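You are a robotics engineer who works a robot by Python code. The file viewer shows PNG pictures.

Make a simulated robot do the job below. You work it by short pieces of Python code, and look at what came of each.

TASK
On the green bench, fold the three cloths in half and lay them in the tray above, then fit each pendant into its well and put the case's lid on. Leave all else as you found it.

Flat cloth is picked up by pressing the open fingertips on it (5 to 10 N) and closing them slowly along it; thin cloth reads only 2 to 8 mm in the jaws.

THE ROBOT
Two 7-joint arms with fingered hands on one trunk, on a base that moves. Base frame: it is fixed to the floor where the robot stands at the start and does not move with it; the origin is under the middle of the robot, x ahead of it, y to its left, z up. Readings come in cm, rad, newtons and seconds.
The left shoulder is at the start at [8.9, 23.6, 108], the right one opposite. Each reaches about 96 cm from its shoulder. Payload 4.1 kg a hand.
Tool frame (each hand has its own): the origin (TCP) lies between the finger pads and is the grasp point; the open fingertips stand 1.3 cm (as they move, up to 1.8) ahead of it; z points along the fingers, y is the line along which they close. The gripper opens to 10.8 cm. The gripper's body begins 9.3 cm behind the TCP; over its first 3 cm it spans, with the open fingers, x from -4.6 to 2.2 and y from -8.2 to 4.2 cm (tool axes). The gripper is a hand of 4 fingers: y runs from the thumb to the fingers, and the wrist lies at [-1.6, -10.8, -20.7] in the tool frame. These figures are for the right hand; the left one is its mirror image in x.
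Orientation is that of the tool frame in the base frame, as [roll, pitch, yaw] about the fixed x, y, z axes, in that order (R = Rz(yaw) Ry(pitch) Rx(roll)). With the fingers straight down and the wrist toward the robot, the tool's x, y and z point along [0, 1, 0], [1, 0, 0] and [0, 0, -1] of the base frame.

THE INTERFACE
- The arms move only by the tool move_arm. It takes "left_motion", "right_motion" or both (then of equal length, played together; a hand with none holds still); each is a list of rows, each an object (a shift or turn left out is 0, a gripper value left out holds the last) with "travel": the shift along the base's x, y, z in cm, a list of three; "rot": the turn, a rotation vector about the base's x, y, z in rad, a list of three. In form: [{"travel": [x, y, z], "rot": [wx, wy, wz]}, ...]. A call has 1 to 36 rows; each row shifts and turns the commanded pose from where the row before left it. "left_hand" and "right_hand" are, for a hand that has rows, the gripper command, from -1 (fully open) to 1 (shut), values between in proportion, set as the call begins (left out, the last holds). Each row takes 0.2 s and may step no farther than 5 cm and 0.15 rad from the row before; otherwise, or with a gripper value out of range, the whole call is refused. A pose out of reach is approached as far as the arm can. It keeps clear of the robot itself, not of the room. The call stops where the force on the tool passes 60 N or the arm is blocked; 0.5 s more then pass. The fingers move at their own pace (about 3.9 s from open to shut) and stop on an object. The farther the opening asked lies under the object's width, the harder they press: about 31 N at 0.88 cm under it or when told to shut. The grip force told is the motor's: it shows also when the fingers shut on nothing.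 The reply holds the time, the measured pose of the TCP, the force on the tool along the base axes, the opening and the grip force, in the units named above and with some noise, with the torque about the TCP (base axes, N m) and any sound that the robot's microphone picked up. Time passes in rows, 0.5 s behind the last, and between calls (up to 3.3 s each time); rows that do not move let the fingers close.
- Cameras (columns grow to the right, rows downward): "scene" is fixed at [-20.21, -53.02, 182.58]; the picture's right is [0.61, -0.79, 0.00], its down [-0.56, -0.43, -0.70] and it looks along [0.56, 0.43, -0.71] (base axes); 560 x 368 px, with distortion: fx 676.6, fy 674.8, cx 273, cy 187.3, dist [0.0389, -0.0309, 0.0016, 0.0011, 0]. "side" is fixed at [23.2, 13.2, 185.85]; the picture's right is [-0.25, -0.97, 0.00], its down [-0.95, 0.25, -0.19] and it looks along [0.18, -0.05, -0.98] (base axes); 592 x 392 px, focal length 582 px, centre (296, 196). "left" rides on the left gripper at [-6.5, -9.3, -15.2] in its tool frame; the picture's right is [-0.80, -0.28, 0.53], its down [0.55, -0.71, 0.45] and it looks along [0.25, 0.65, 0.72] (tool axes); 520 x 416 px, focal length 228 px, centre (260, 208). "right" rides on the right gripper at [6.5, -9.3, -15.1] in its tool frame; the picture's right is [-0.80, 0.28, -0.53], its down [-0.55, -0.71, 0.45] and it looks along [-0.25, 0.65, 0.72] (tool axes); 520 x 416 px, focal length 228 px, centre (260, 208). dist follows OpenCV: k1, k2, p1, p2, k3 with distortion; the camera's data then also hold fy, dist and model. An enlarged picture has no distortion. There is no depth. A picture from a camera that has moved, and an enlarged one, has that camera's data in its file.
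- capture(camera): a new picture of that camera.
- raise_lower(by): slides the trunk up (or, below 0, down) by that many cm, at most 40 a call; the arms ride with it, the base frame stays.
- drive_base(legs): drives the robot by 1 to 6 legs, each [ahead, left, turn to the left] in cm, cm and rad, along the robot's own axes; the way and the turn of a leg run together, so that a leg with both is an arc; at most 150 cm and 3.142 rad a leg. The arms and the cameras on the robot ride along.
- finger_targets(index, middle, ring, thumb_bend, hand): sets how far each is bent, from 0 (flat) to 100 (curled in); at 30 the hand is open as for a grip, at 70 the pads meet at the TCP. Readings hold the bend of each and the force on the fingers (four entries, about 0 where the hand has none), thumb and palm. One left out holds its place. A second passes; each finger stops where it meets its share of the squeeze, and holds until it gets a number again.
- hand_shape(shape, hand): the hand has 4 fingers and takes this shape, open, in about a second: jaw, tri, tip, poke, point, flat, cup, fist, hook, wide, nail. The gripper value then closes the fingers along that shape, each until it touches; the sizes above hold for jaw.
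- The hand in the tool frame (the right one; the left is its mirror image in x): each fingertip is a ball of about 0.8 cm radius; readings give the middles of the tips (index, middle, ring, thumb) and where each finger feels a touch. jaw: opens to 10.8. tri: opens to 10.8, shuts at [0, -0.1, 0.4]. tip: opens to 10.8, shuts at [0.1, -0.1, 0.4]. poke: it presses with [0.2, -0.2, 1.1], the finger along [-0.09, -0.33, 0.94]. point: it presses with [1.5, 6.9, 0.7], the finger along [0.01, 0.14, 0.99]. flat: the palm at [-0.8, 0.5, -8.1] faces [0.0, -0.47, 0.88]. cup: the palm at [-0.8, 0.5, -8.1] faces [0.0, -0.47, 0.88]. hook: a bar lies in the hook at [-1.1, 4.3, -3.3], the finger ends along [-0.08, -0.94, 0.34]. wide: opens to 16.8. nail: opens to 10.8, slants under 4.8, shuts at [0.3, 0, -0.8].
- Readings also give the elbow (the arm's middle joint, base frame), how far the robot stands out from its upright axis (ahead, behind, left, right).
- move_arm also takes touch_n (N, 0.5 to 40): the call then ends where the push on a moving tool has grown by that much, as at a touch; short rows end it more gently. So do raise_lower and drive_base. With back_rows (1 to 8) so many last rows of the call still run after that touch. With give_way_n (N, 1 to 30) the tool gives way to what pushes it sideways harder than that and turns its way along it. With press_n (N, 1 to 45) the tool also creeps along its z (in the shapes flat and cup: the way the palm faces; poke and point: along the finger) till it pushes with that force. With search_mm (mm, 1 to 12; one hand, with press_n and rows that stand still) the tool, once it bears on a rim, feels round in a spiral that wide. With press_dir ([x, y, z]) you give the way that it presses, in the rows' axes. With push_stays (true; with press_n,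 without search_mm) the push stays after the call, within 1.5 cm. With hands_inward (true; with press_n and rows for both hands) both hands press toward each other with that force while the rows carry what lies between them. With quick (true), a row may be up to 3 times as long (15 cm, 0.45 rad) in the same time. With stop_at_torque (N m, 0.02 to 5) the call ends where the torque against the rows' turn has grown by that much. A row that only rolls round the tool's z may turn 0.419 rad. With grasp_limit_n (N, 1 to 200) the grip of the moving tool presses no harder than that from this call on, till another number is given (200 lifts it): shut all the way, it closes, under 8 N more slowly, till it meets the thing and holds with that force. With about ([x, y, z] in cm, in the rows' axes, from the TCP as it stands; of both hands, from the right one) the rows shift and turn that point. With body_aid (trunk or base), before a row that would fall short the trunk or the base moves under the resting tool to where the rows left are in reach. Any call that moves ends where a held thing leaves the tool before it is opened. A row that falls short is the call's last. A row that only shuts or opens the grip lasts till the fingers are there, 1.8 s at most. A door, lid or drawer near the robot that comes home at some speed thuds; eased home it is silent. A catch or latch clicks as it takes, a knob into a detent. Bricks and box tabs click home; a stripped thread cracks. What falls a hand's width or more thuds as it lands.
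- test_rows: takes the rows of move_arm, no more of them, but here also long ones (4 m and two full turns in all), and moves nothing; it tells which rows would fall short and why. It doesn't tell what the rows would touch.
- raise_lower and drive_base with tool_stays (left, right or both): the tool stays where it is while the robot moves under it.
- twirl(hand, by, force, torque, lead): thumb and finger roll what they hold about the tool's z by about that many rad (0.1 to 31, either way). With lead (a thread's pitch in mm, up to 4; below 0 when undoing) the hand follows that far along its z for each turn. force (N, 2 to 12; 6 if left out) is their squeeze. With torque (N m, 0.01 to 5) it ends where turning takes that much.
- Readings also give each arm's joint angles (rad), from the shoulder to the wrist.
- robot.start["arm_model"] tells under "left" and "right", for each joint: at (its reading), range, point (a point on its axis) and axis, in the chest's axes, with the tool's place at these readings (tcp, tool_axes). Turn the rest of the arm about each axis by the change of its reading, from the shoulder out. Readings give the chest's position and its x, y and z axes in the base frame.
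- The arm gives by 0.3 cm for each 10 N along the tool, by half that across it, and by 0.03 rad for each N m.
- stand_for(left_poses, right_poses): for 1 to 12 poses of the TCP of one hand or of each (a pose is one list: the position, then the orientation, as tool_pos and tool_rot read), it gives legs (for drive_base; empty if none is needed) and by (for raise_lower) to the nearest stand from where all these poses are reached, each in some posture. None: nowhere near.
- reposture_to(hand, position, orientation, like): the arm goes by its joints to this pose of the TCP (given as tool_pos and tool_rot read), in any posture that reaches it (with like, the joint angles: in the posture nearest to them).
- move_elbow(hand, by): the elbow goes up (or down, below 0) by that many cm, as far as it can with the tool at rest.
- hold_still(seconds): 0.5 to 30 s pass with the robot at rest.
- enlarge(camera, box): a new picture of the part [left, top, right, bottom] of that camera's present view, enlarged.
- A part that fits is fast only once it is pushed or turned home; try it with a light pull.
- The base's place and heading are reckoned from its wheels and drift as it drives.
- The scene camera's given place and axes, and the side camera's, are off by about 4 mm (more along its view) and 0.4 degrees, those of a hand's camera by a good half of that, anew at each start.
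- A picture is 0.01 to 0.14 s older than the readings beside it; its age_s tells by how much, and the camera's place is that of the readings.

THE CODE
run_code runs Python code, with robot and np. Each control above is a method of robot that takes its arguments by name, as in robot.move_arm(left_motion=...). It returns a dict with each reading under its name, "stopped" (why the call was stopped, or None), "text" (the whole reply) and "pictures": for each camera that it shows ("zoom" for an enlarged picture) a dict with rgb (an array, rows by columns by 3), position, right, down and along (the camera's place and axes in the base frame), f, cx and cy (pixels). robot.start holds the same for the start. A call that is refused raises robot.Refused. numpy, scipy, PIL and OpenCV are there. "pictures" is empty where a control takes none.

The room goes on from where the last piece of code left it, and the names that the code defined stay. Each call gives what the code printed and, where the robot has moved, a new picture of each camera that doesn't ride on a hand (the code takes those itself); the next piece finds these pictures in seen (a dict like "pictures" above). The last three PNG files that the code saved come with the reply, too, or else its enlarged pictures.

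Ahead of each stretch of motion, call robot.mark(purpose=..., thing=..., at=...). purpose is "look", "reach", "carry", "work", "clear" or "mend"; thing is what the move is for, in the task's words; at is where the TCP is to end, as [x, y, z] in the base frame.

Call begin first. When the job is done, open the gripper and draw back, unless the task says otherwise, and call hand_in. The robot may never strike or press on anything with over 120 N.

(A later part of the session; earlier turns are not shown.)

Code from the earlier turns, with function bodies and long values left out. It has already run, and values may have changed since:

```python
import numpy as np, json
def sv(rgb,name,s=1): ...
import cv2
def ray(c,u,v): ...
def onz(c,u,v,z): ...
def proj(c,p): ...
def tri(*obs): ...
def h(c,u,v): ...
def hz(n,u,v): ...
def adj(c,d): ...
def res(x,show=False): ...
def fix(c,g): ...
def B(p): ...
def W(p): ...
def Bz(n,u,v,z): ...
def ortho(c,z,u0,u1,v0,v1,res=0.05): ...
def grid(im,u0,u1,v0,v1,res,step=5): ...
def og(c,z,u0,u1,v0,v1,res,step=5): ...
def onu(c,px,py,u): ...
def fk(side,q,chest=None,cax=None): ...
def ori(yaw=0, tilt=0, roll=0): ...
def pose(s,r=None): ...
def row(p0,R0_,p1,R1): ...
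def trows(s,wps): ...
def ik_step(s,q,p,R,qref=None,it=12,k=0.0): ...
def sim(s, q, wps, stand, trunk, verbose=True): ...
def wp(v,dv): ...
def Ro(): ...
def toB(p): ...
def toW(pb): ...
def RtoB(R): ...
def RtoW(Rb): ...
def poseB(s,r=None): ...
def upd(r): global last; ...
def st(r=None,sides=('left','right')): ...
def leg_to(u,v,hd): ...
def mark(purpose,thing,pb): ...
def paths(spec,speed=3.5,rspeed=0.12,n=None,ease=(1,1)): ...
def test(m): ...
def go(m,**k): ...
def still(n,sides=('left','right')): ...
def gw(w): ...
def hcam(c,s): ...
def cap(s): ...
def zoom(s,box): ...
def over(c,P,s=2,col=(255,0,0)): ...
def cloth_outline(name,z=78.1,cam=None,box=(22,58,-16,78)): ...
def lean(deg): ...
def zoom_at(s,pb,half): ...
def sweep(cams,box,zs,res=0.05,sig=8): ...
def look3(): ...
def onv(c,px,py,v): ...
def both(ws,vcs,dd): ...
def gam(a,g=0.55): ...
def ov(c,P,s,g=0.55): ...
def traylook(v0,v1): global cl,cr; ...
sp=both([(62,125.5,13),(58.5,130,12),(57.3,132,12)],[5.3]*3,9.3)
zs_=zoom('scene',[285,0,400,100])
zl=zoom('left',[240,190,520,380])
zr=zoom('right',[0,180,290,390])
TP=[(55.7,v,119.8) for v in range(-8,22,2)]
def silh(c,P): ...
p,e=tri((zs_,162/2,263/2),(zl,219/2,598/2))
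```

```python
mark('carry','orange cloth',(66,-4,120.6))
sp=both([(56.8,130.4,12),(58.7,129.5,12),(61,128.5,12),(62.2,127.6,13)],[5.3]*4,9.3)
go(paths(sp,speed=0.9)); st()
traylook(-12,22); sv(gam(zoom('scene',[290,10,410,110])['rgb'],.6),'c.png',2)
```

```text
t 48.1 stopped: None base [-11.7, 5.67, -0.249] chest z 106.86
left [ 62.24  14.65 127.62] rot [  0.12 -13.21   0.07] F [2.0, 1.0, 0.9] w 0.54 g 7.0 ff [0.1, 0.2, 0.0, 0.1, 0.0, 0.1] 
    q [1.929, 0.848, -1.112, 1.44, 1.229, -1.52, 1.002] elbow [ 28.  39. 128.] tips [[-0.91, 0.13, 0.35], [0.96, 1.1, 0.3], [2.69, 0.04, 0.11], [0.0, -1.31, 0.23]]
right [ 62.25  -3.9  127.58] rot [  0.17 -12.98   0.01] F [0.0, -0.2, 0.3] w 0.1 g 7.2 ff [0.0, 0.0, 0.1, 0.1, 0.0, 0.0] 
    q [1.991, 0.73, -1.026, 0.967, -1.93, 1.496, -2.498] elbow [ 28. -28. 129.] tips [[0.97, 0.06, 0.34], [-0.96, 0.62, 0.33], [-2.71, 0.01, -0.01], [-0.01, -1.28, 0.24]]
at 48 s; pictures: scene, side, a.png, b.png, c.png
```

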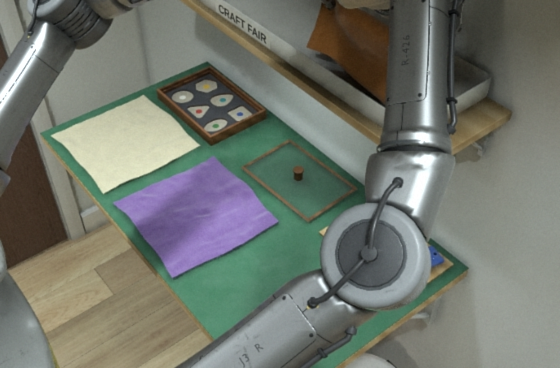

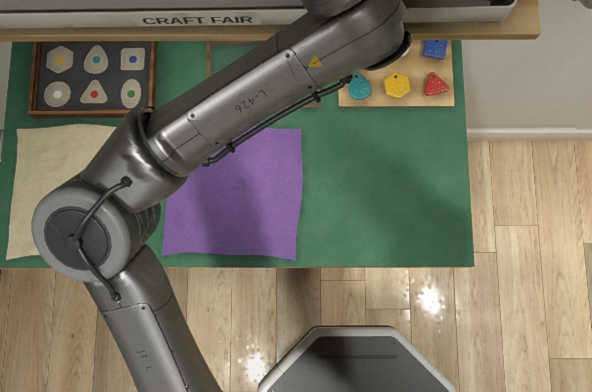

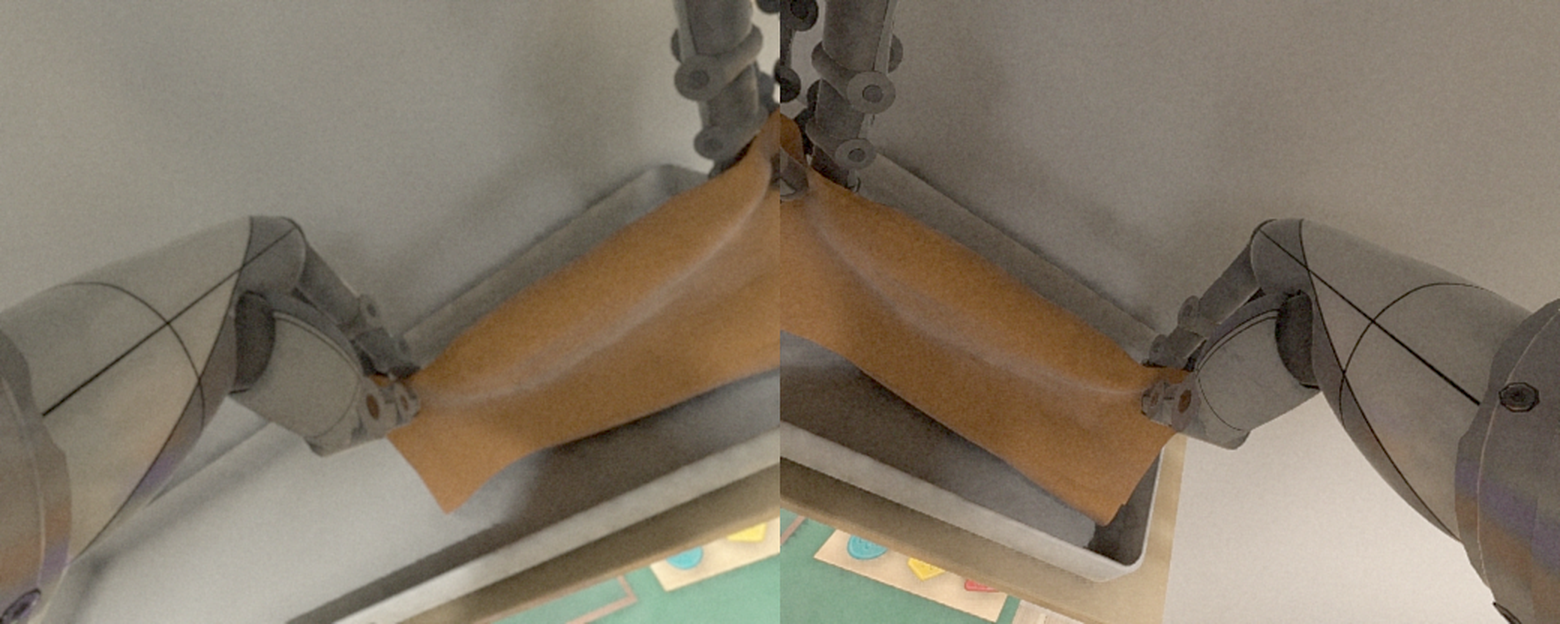

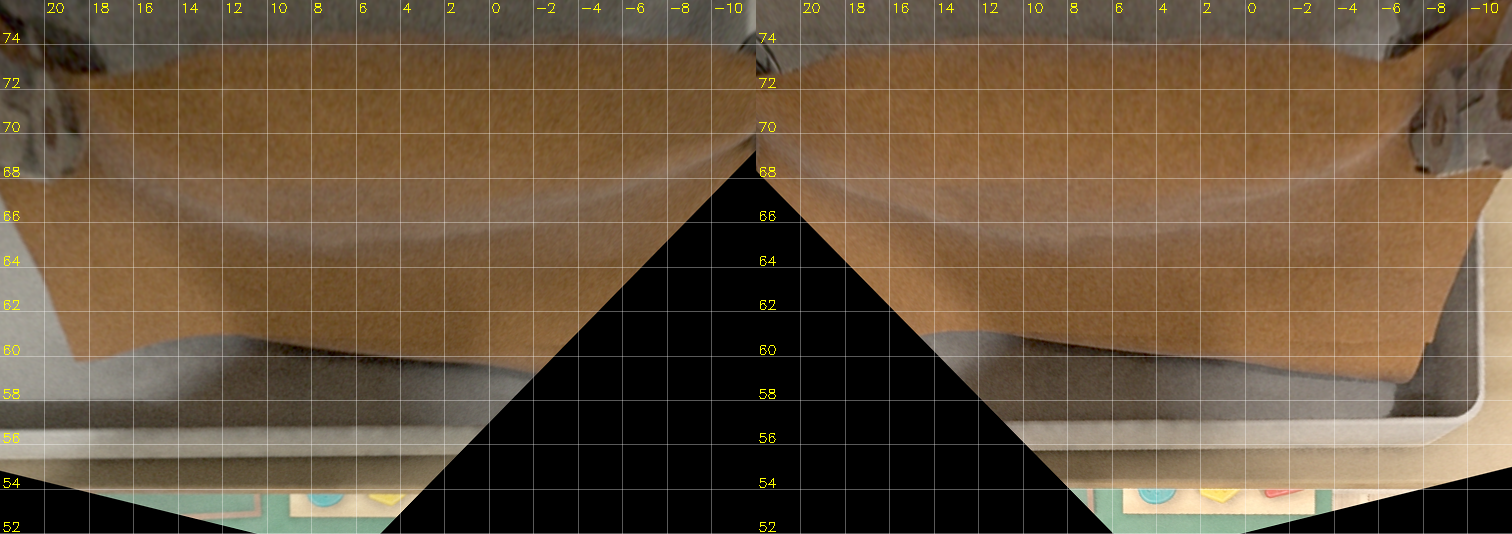

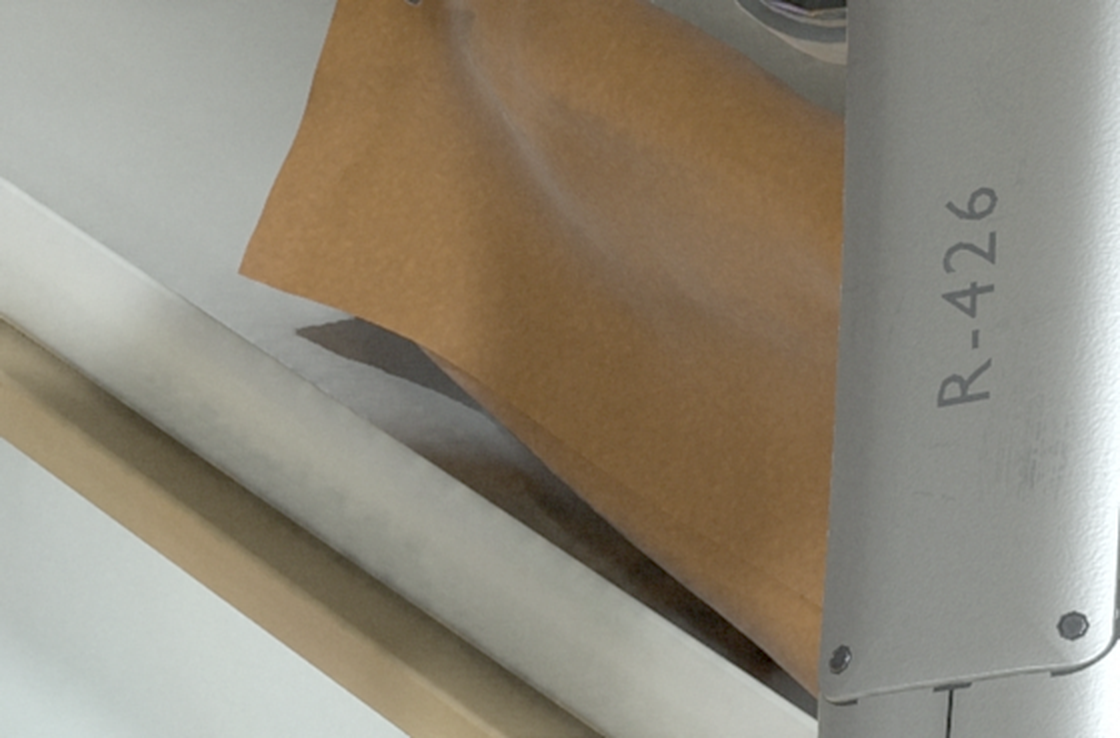

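```python
zs_=zoom('scene',[315,45,395,100]); zl=zoom('left',[300,220,520,396]); zr=zoom('right',[90,250,260,386])
sv(gam(zs_['rgb'],.5),'a.png',2); sv(gam(zl['rgb'],.5),'b.png',2); sv(gam(zr['rgb'],.5),'c.png',2)
```

```text
at 48 s; pictures: a.png, b.png, c.png
```

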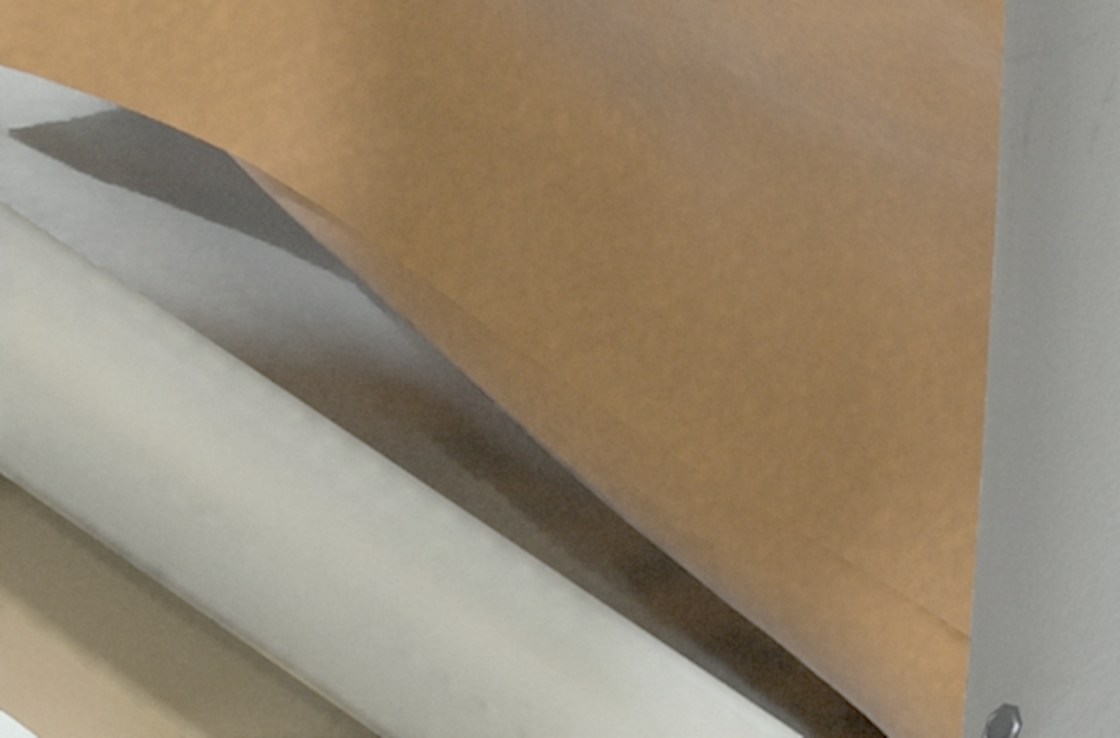

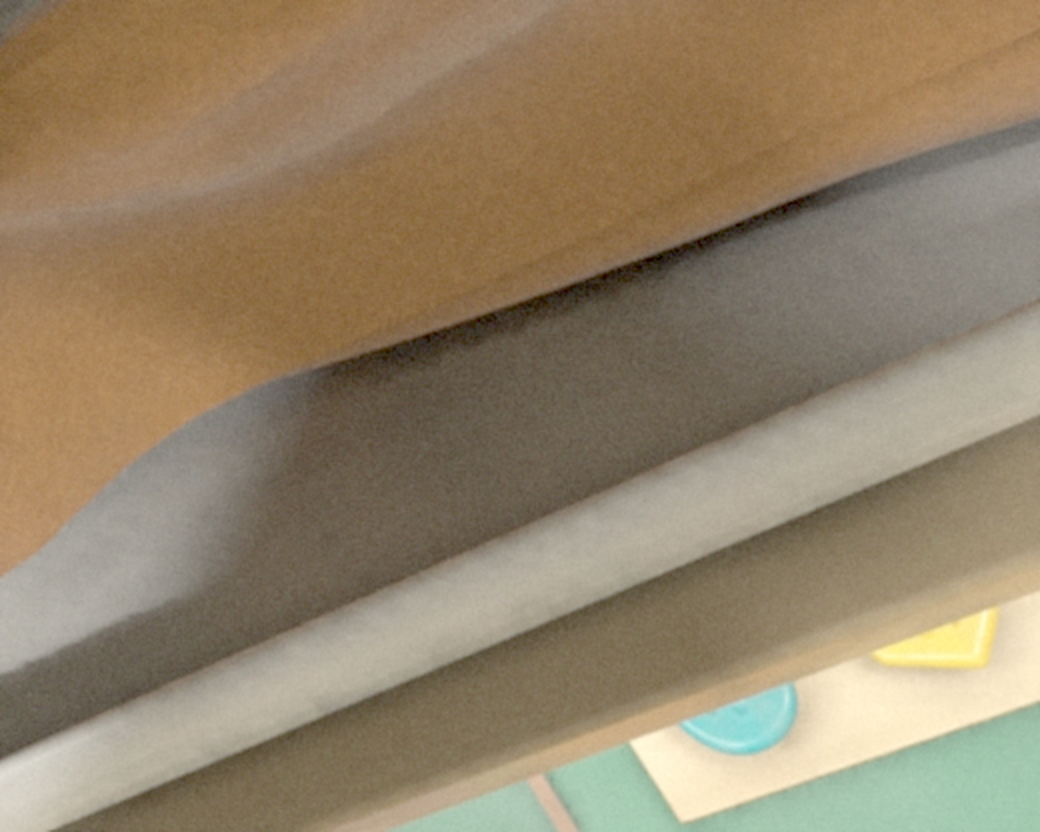

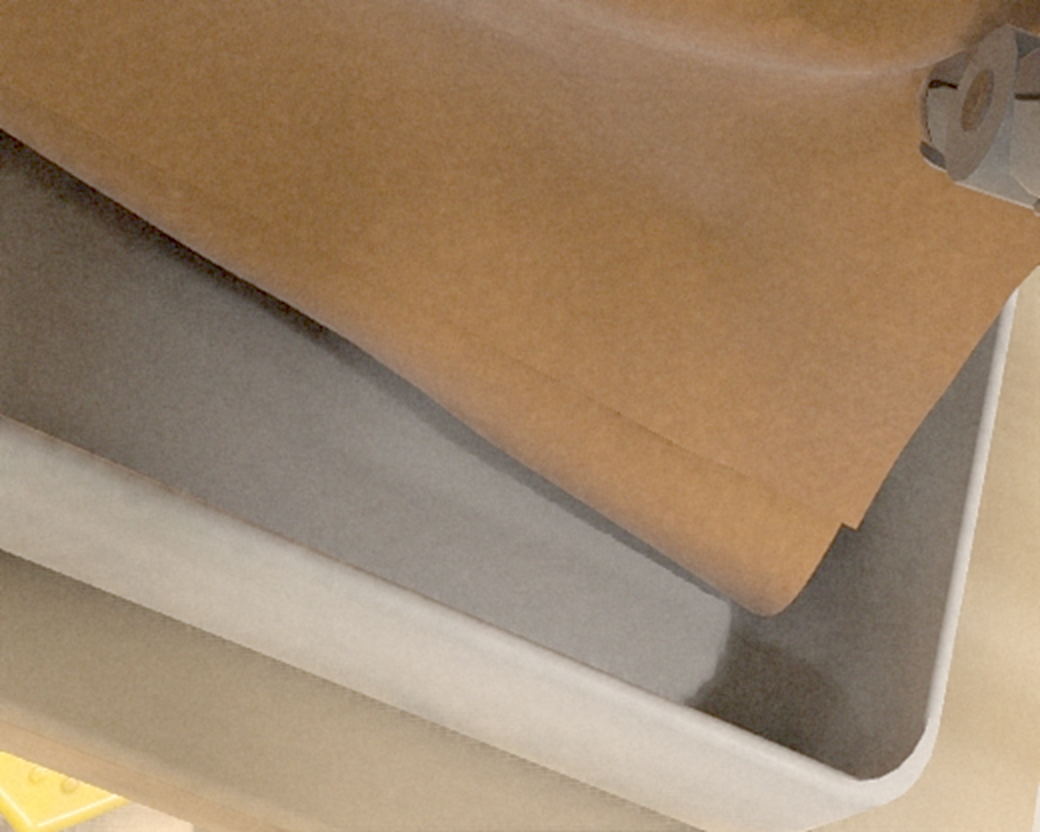

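```python
for px in [(480,390),(700,580),(850,700)]:
    zz=np.arange(124,115,-0.05); P=np.array([onz(zs_,px[0]/2,px[1]/2,z) for z in zz]); o=[]
    for c in(zl,zr):
        s,ok=silh(c,P); i=np.where(s[1:]&~s[:-1]&ok[:-1])[0]
        o.append(B(P[i[-1]]) if len(i) else None)
    print(px,o)
sp=both([(63.8,128.7,14),(66,128.6,15)],[5.3]*2,9.3)
go(paths(sp,speed=0.9)); st()
traylook(-12,22); sv(gam(zoom('scene',[300,10,420,110])['rgb'],.6),'c.png',2)
```

```text
(480, 390) [array([ 57.23,   5.61, 120.2 ]), None]
(700, 580) [array([ 58.91,   3.36, 118.  ]), array([ 59.32,   3.73, 117.6 ])]
(850, 700) [array([ 59.32,   1.16, 117.35]), array([ 59.27,   1.12, 117.4 ])]
t 50.0 stopped: None base [-11.7, 5.67, -0.249] chest z 106.85
left [ 65.95  14.57 128.61] rot [ -0.17 -14.7   -0.41] F [0.3, -1.1, -0.1] w 0.54 g 7.0 ff [0.0, 0.0, 0.1, 0.0, 0.0, 0.0] 
    q [1.939, 0.777, -1.121, 1.269, 1.199, -1.454, 0.906] elbow [ 29.  36. 128.] tips [[-0.91, 0.13, 0.35], [0.96, 1.1, 0.3], [2.69, 0.04, 0.11], [0.0, -1.31, 0.23]]
right [ 65.91  -4.03 128.57] rot [ -0.11 -14.7    0.04] F [-1.2, 0.2, 1.5] w 0.1 g 7.5 ff [0.0, 0.0, 0.0, 0.0, 0.0, 0.0] 
    q [2.011, 0.661, -1.033, 0.785, -1.955, 1.421, -2.602] elbow [ 29. -25. 130.] tips [[0.97, 0.06, 0.34], [-0.96, 0.62, 0.33], [-2.71, 0.01, -0.01], [-0.01, -1.28, 0.24]]
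at 50 s; pictures: scene, side, a.png, b.png, c.png
```

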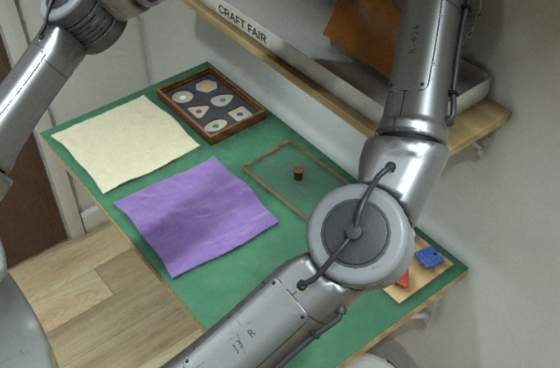

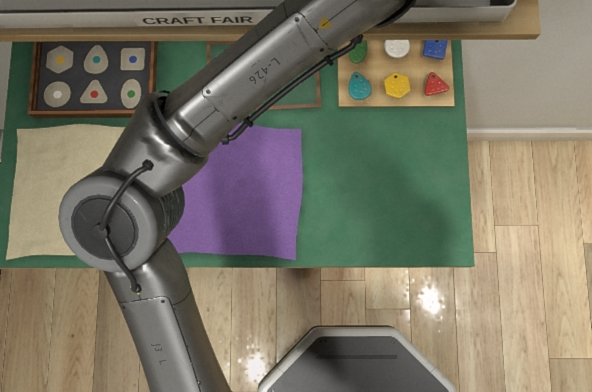

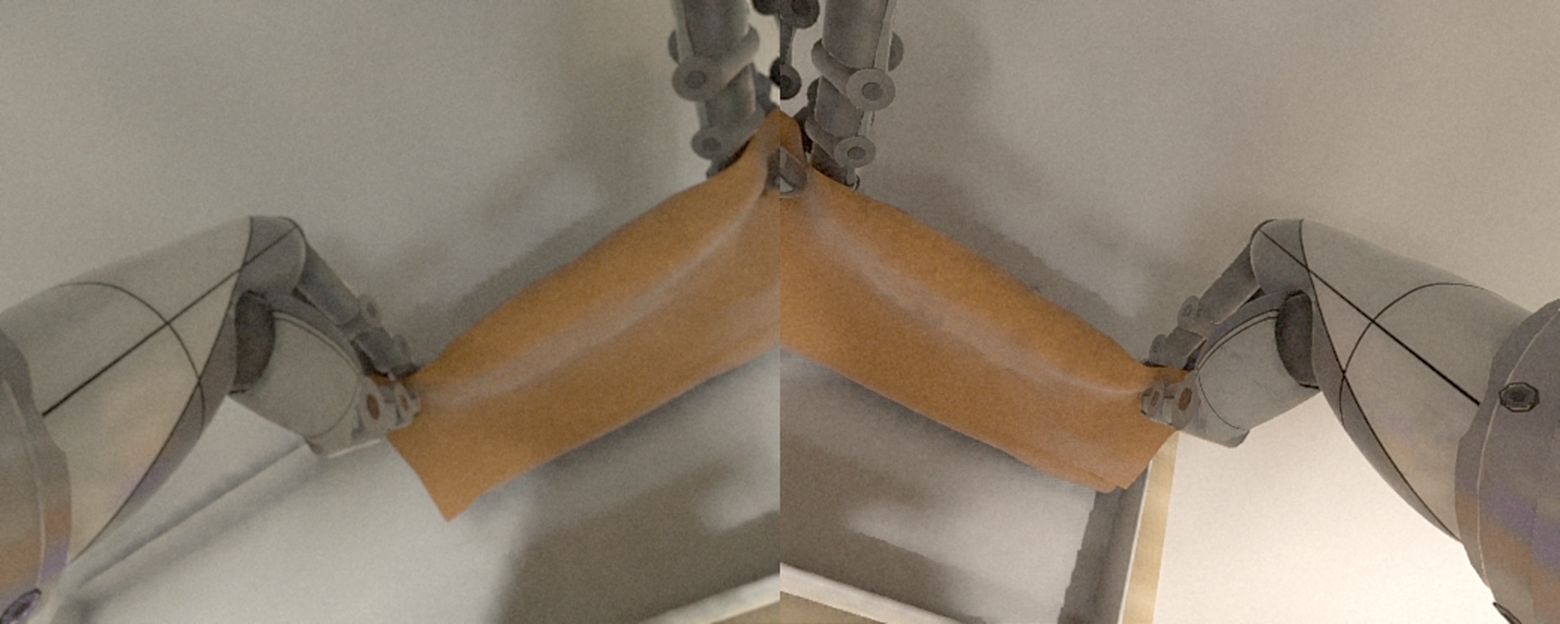

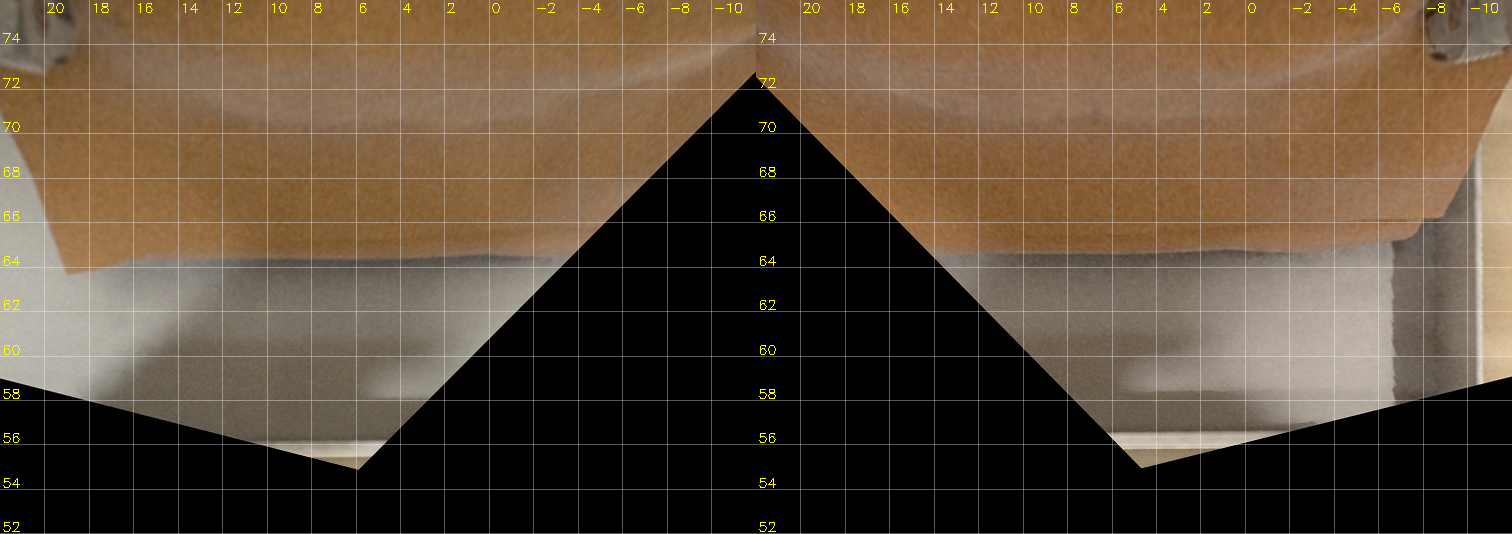

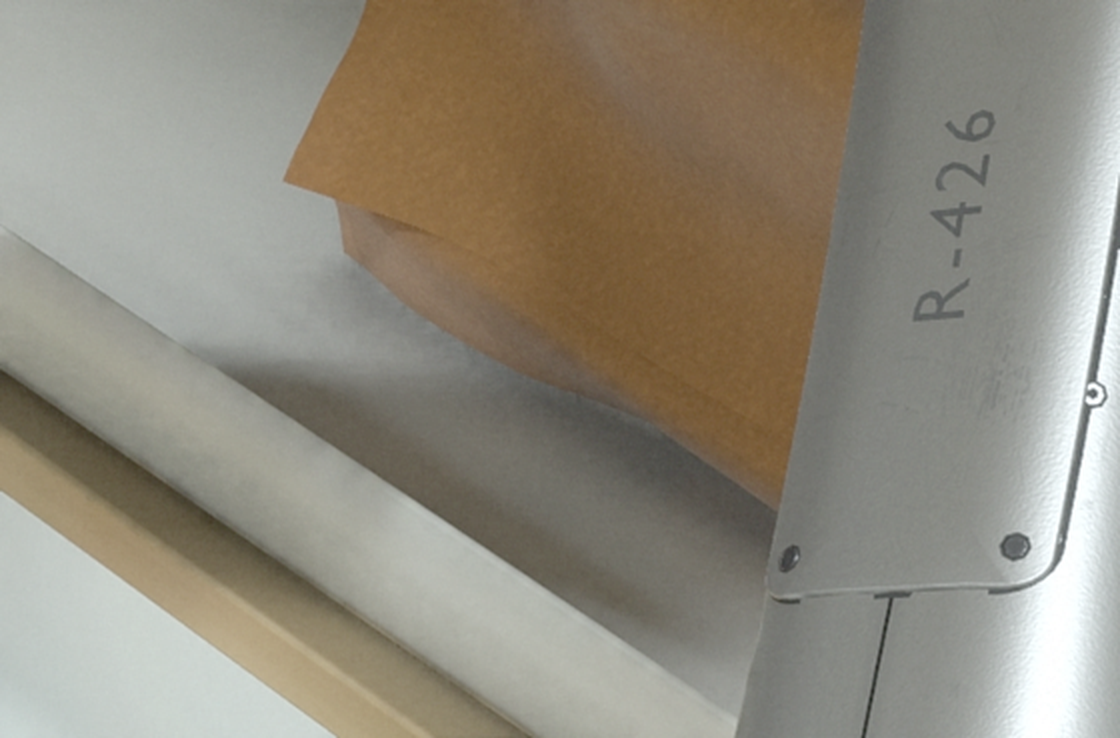

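```python
mark('mend','orange cloth',(66,-4,121.3))
sp=both([(62,132.2,14),(56,133.6,12),(52,132,10),(52.3,129.6,10),(57.5,128.8,11),(62,126,13),(64.8,123,15),(66.2,121.2,15)],[5.3]*8,9.3)
m=paths(sp,speed=1.6); test(m)
go(m); st()
traylook(-12,22); sv(gam(zoom('scene',[300,20,420,120])['rgb'],.6),'c.png',2)
```

```text
rows 23 every row is in reach
t 56.3 stopped: None base [-11.7, 5.67, -0.249] chest z 106.89
left [ 66.31  14.63 121.16] rot [  0.13 -14.99   0.07] F [1.6, 0.2, 2.3] w 0.54 g 7.4 ff [0.1, 0.0, 0.0, 0.0, 0.0, 0.0] 
    q [1.817, 0.831, -1.15, 1.463, 1.115, -1.405, 1.045] elbow [ 29.  39. 124.] tips [[-0.91, 0.13, 0.35], [0.96, 1.1, 0.3], [2.69, 0.04, 0.11], [0.0, -1.31, 0.23]]
right [ 66.23  -4.   121.21] rot [ -0.   -15.22  -0.03] F [0.0, -0.1, -0.2] w 0.07 g 7.1 ff [0.0, 0.1, 0.0, 0.1, 0.1, 0.0] 
    q [1.888, 0.724, -1.056, 1.019, -1.995, 1.372, -2.445] elbow [ 30. -29. 126.] tips [[0.97, 0.06, 0.34], [-0.96, 0.62, 0.33], [-2.71, 0.01, -0.01], [-0.01, -1.28, 0.24]]
at 56 s; pictures: scene, side, a.png, b.png, c.png
```

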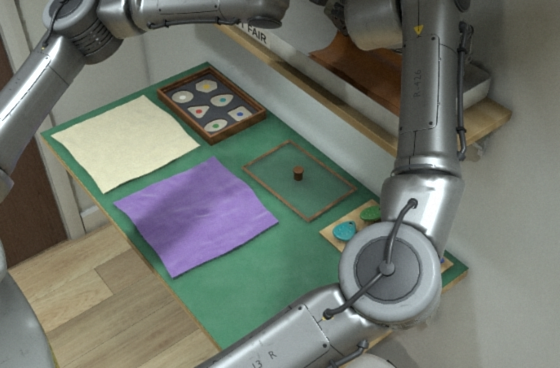

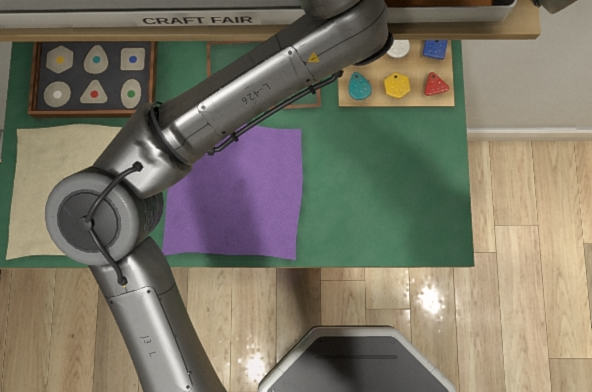

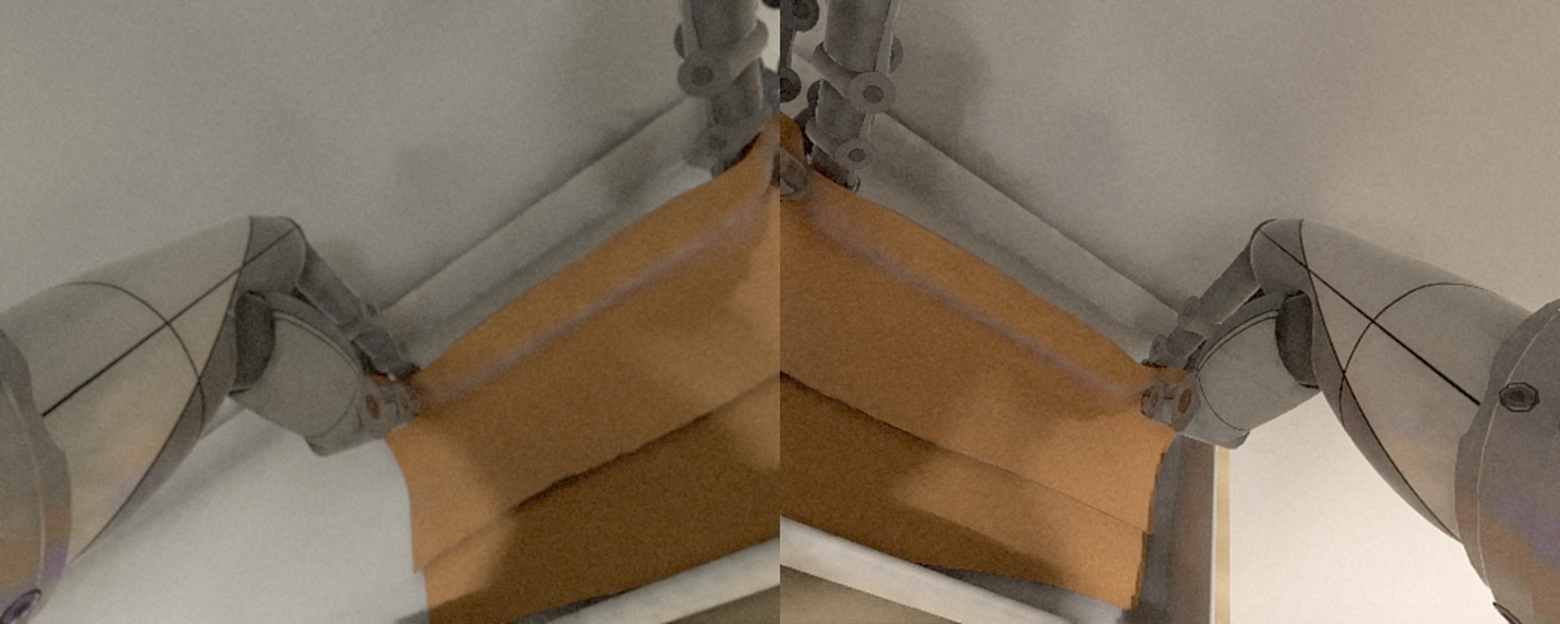

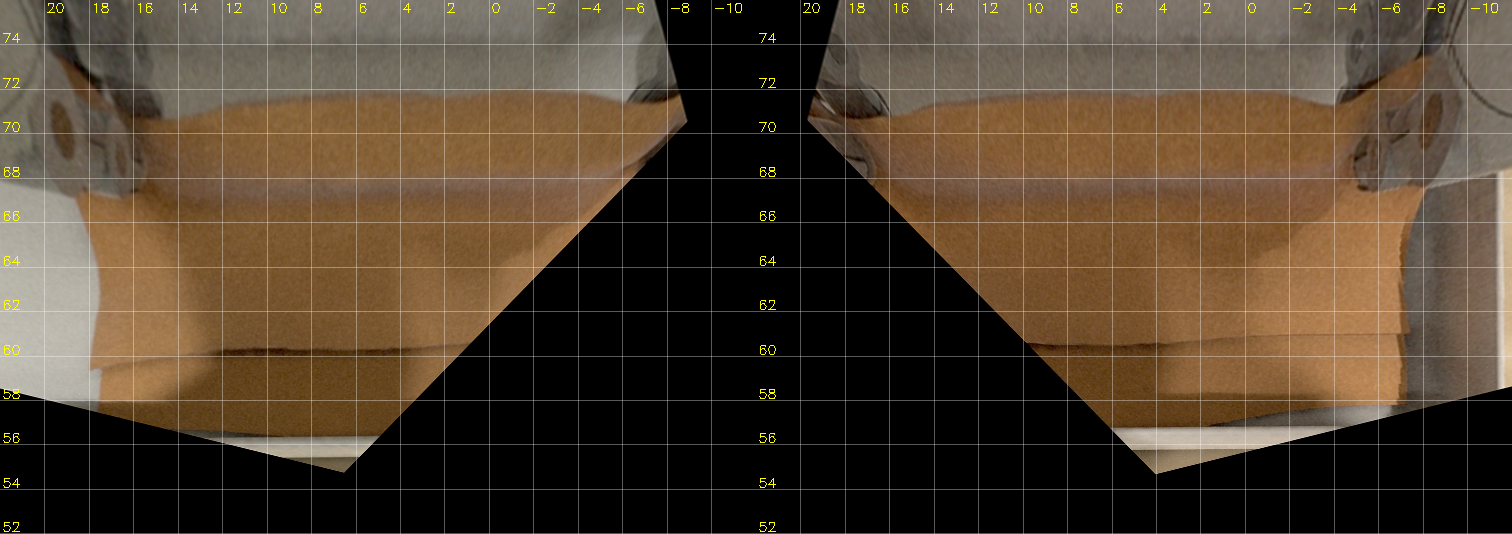

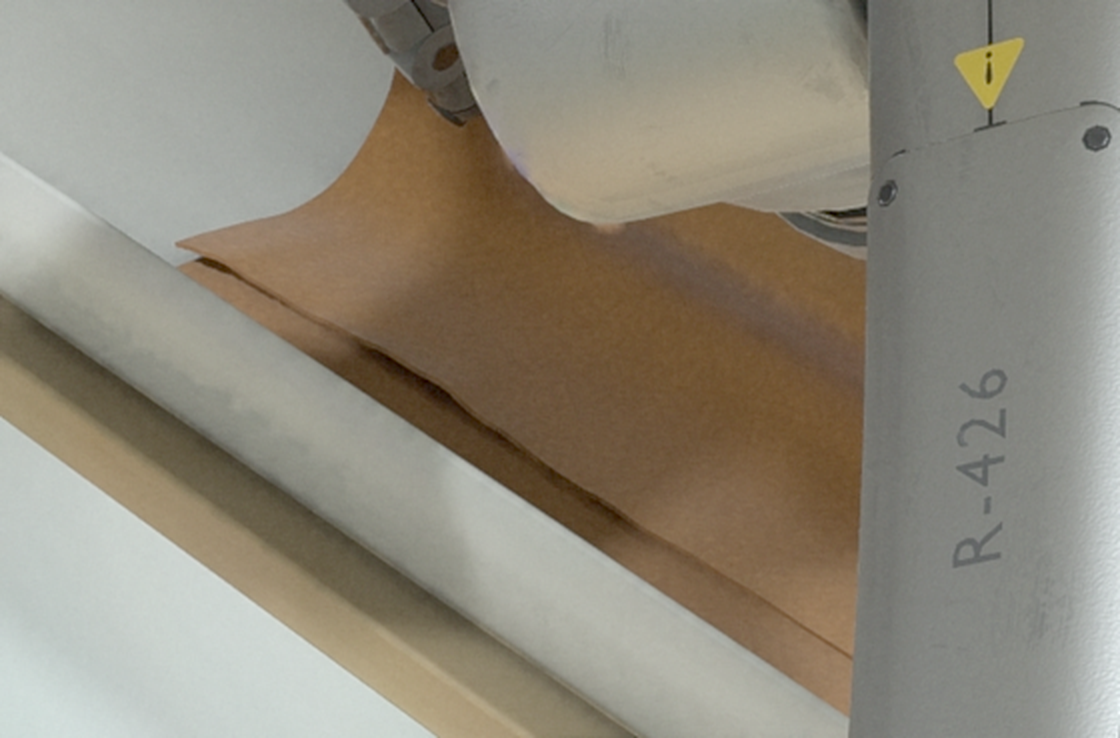

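```python
mark('work','orange cloth',(63.4,-4,120.2))
sp=both([(65,120.4,15),(63.4,120.1,15)],[5.3]*2,9.3)
go(paths(sp,speed=0.7)); st()
traylook(-12,22); sv(gam(zoom('scene',[300,20,420,120])['rgb'],.6),'c.png',2)
```

```text
t 58.2 stopped: None base [-11.7, 5.67, -0.249] chest z 106.93
left [ 63.43  14.6  120.01] rot [  0.14 -14.99   0.19] F [1.9, -2.0, 1.4] w 0.58 g 7.2 ff [0.0, 0.0, 0.1, 0.0, 0.0, 0.0] 
    q [1.798, 0.888, -1.15, 1.613, 1.112, -1.438, 1.131] elbow [ 29.  42. 124.] tips [[-0.91, 0.13, 0.35], [0.96, 1.1, 0.3], [2.69, 0.04, 0.11], [0.0, -1.31, 0.23]]
right [ 63.42  -4.03 120.16] rot [ -0.02 -14.87  -0.14] F [0.6, 0.0, 0.0] w 0.07 g 7.2 ff [0.0, 0.0, 0.0, 0.1, 0.0, 0.0] 
    q [1.873, 0.78, -1.061, 1.169, -1.988, 1.414, -2.356] elbow [ 29. -31. 126.] tips [[0.97, 0.06, 0.34], [-0.96, 0.62, 0.33], [-2.71, 0.01, -0.01], [-0.01, -1.28, 0.24]]
at 58 s; pictures: scene, side, a.png, b.png, c.png
```

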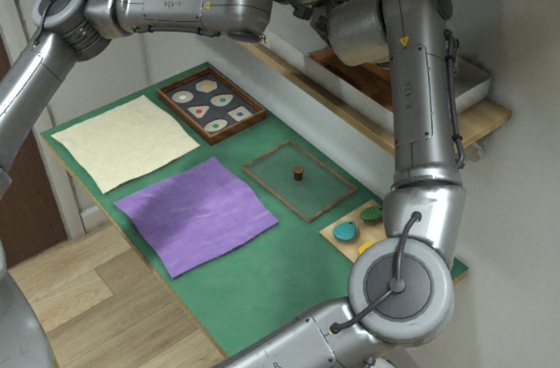

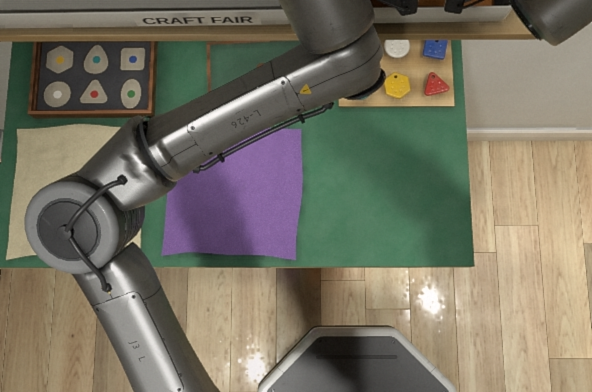

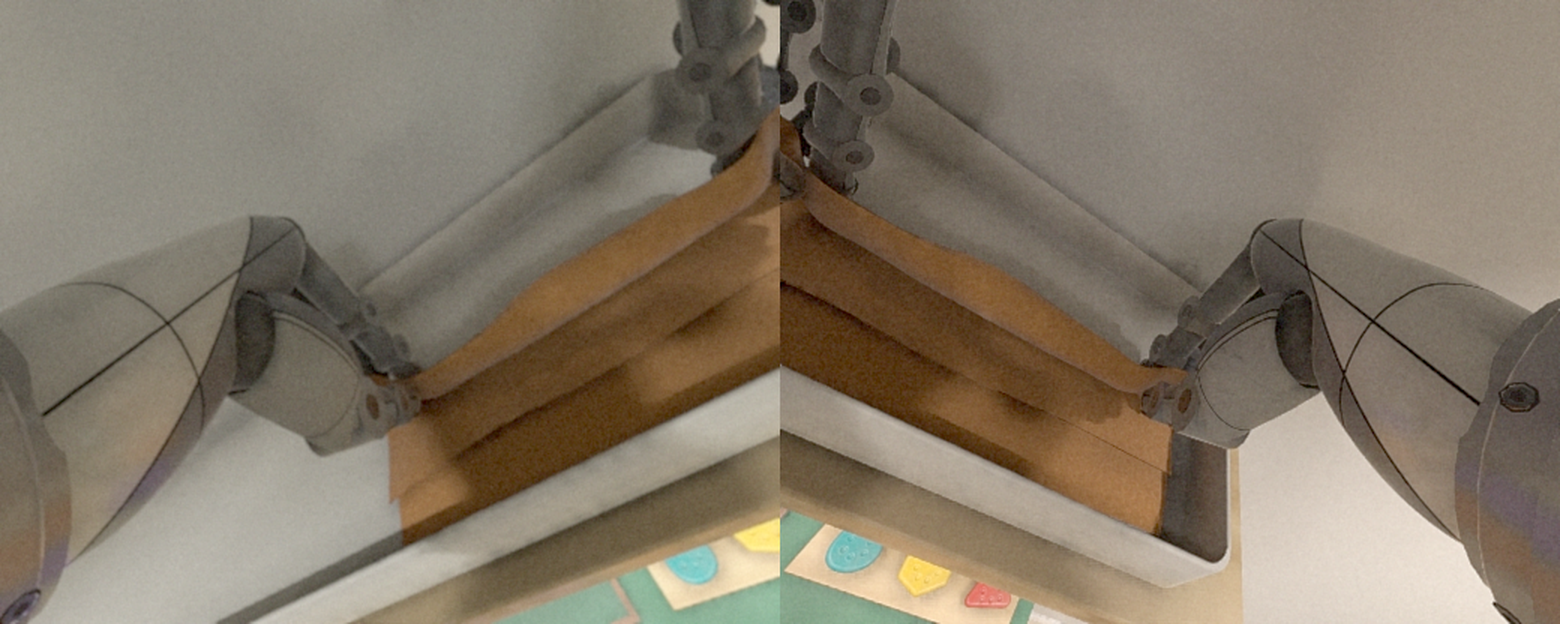

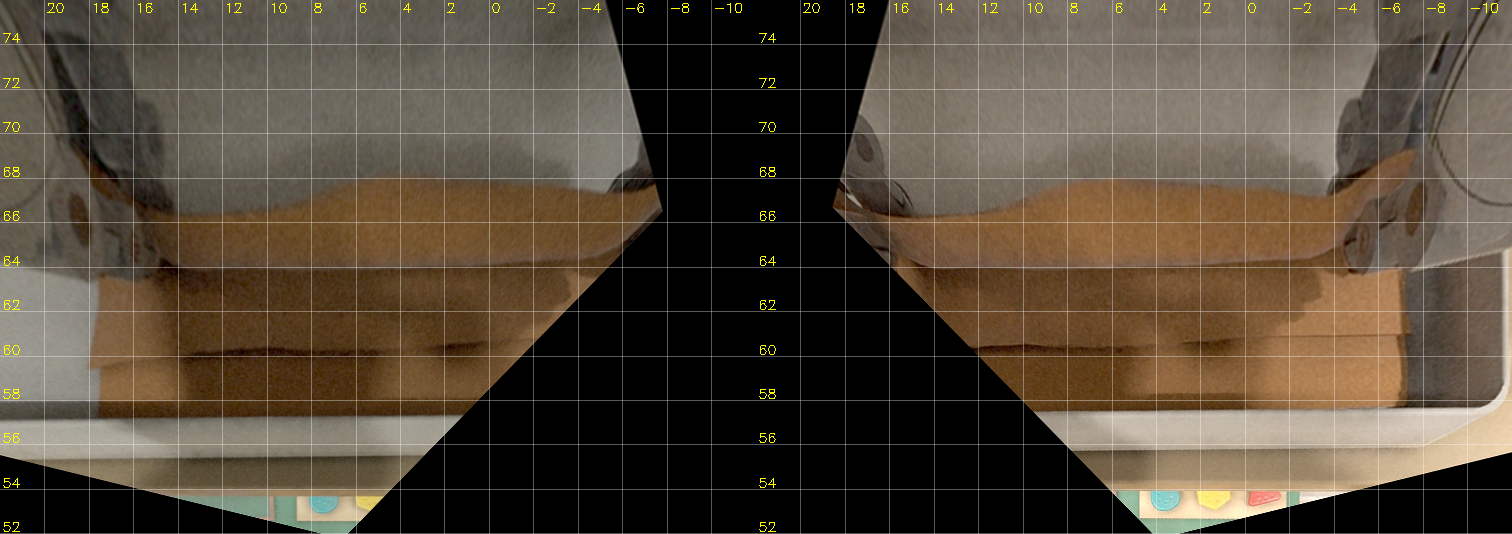

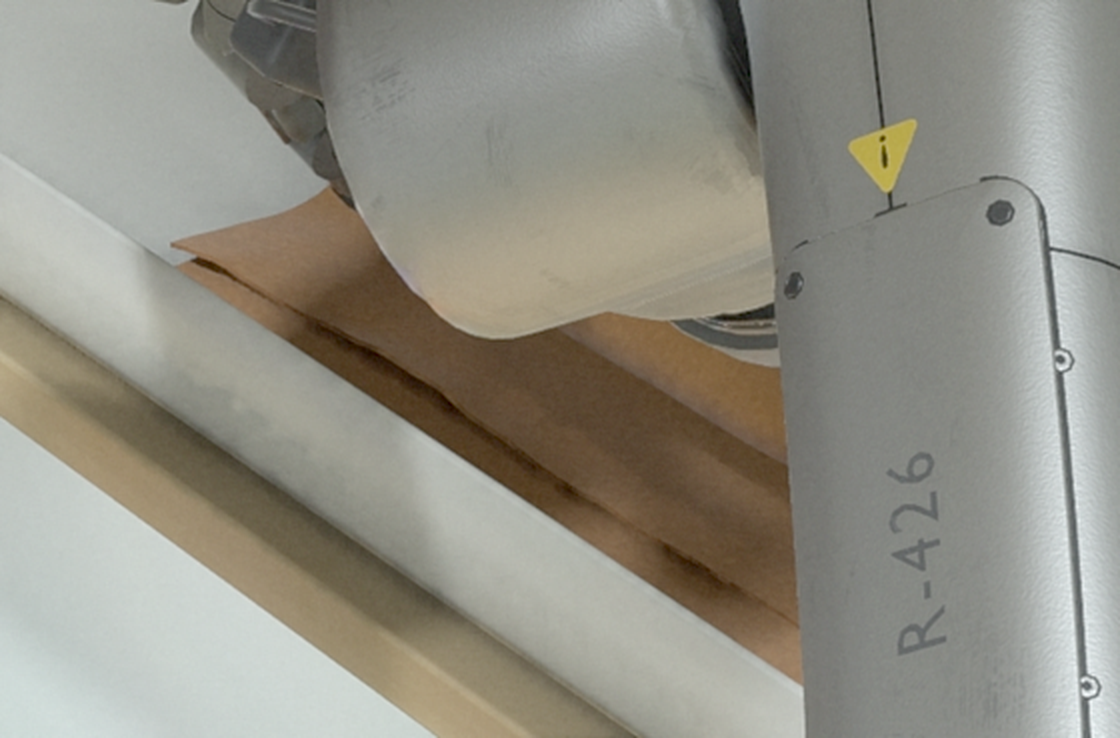

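```python
mark('mend','orange cloth',(64.3,-4,120.3))
sp=both([(62.6,123.3,14),(60.3,126.6,12),(58.7,127.6,10)],[5.3]*3,9.3)
go(paths(sp,speed=1.2)); st()
zs_=zoom('scene',[285,0,400,100]); zl=zoom('left',[240,190,520,400]); zr=zoom('right',[0,180,290,400])
sv(ov(zl,TP,2),'a.png'); sv(ov(zr,TP,2),'b.png'); sv(ov(zs_,TP,2),'c.png')
```

```text
t 61.2 stopped: None base [-11.7, 5.67, -0.249] chest z 106.86
left [ 58.68  14.6  127.75] rot [ -0.16 -10.29   0.16] F [0.3, -2.4, 0.3] w 0.48 g 7.1 ff [0.1, 0.0, 0.0, 0.1, 0.0, 0.1] 
    q [1.944, 0.888, -1.091, 1.527, 1.3, -1.592, 1.052] elbow [ 27.  40. 128.] tips [[-0.91, 0.13, 0.35], [0.96, 1.1, 0.3], [2.69, 0.04, 0.11], [-0.05, -1.2, 0.26]]
right [ 58.78  -3.99 127.6 ] rot [ -0.12 -10.4   -0.02] F [0.8, -0.8, 0.0] w 0.03 g 7.8 ff [0.0, 0.0, 0.1, 0.0, 0.0, 0.0] 
    q [2.005, 0.77, -1.031, 1.061, -1.883, 1.573, -2.447] elbow [ 27. -29. 130.] tips [[0.97, 0.06, 0.34], [-0.96, 0.62, 0.33], [-2.71, 0.01, -0.01], [-0.01, -1.28, 0.24]]
at 61 s; pictures: scene, side, a.png, b.png, c.png
```

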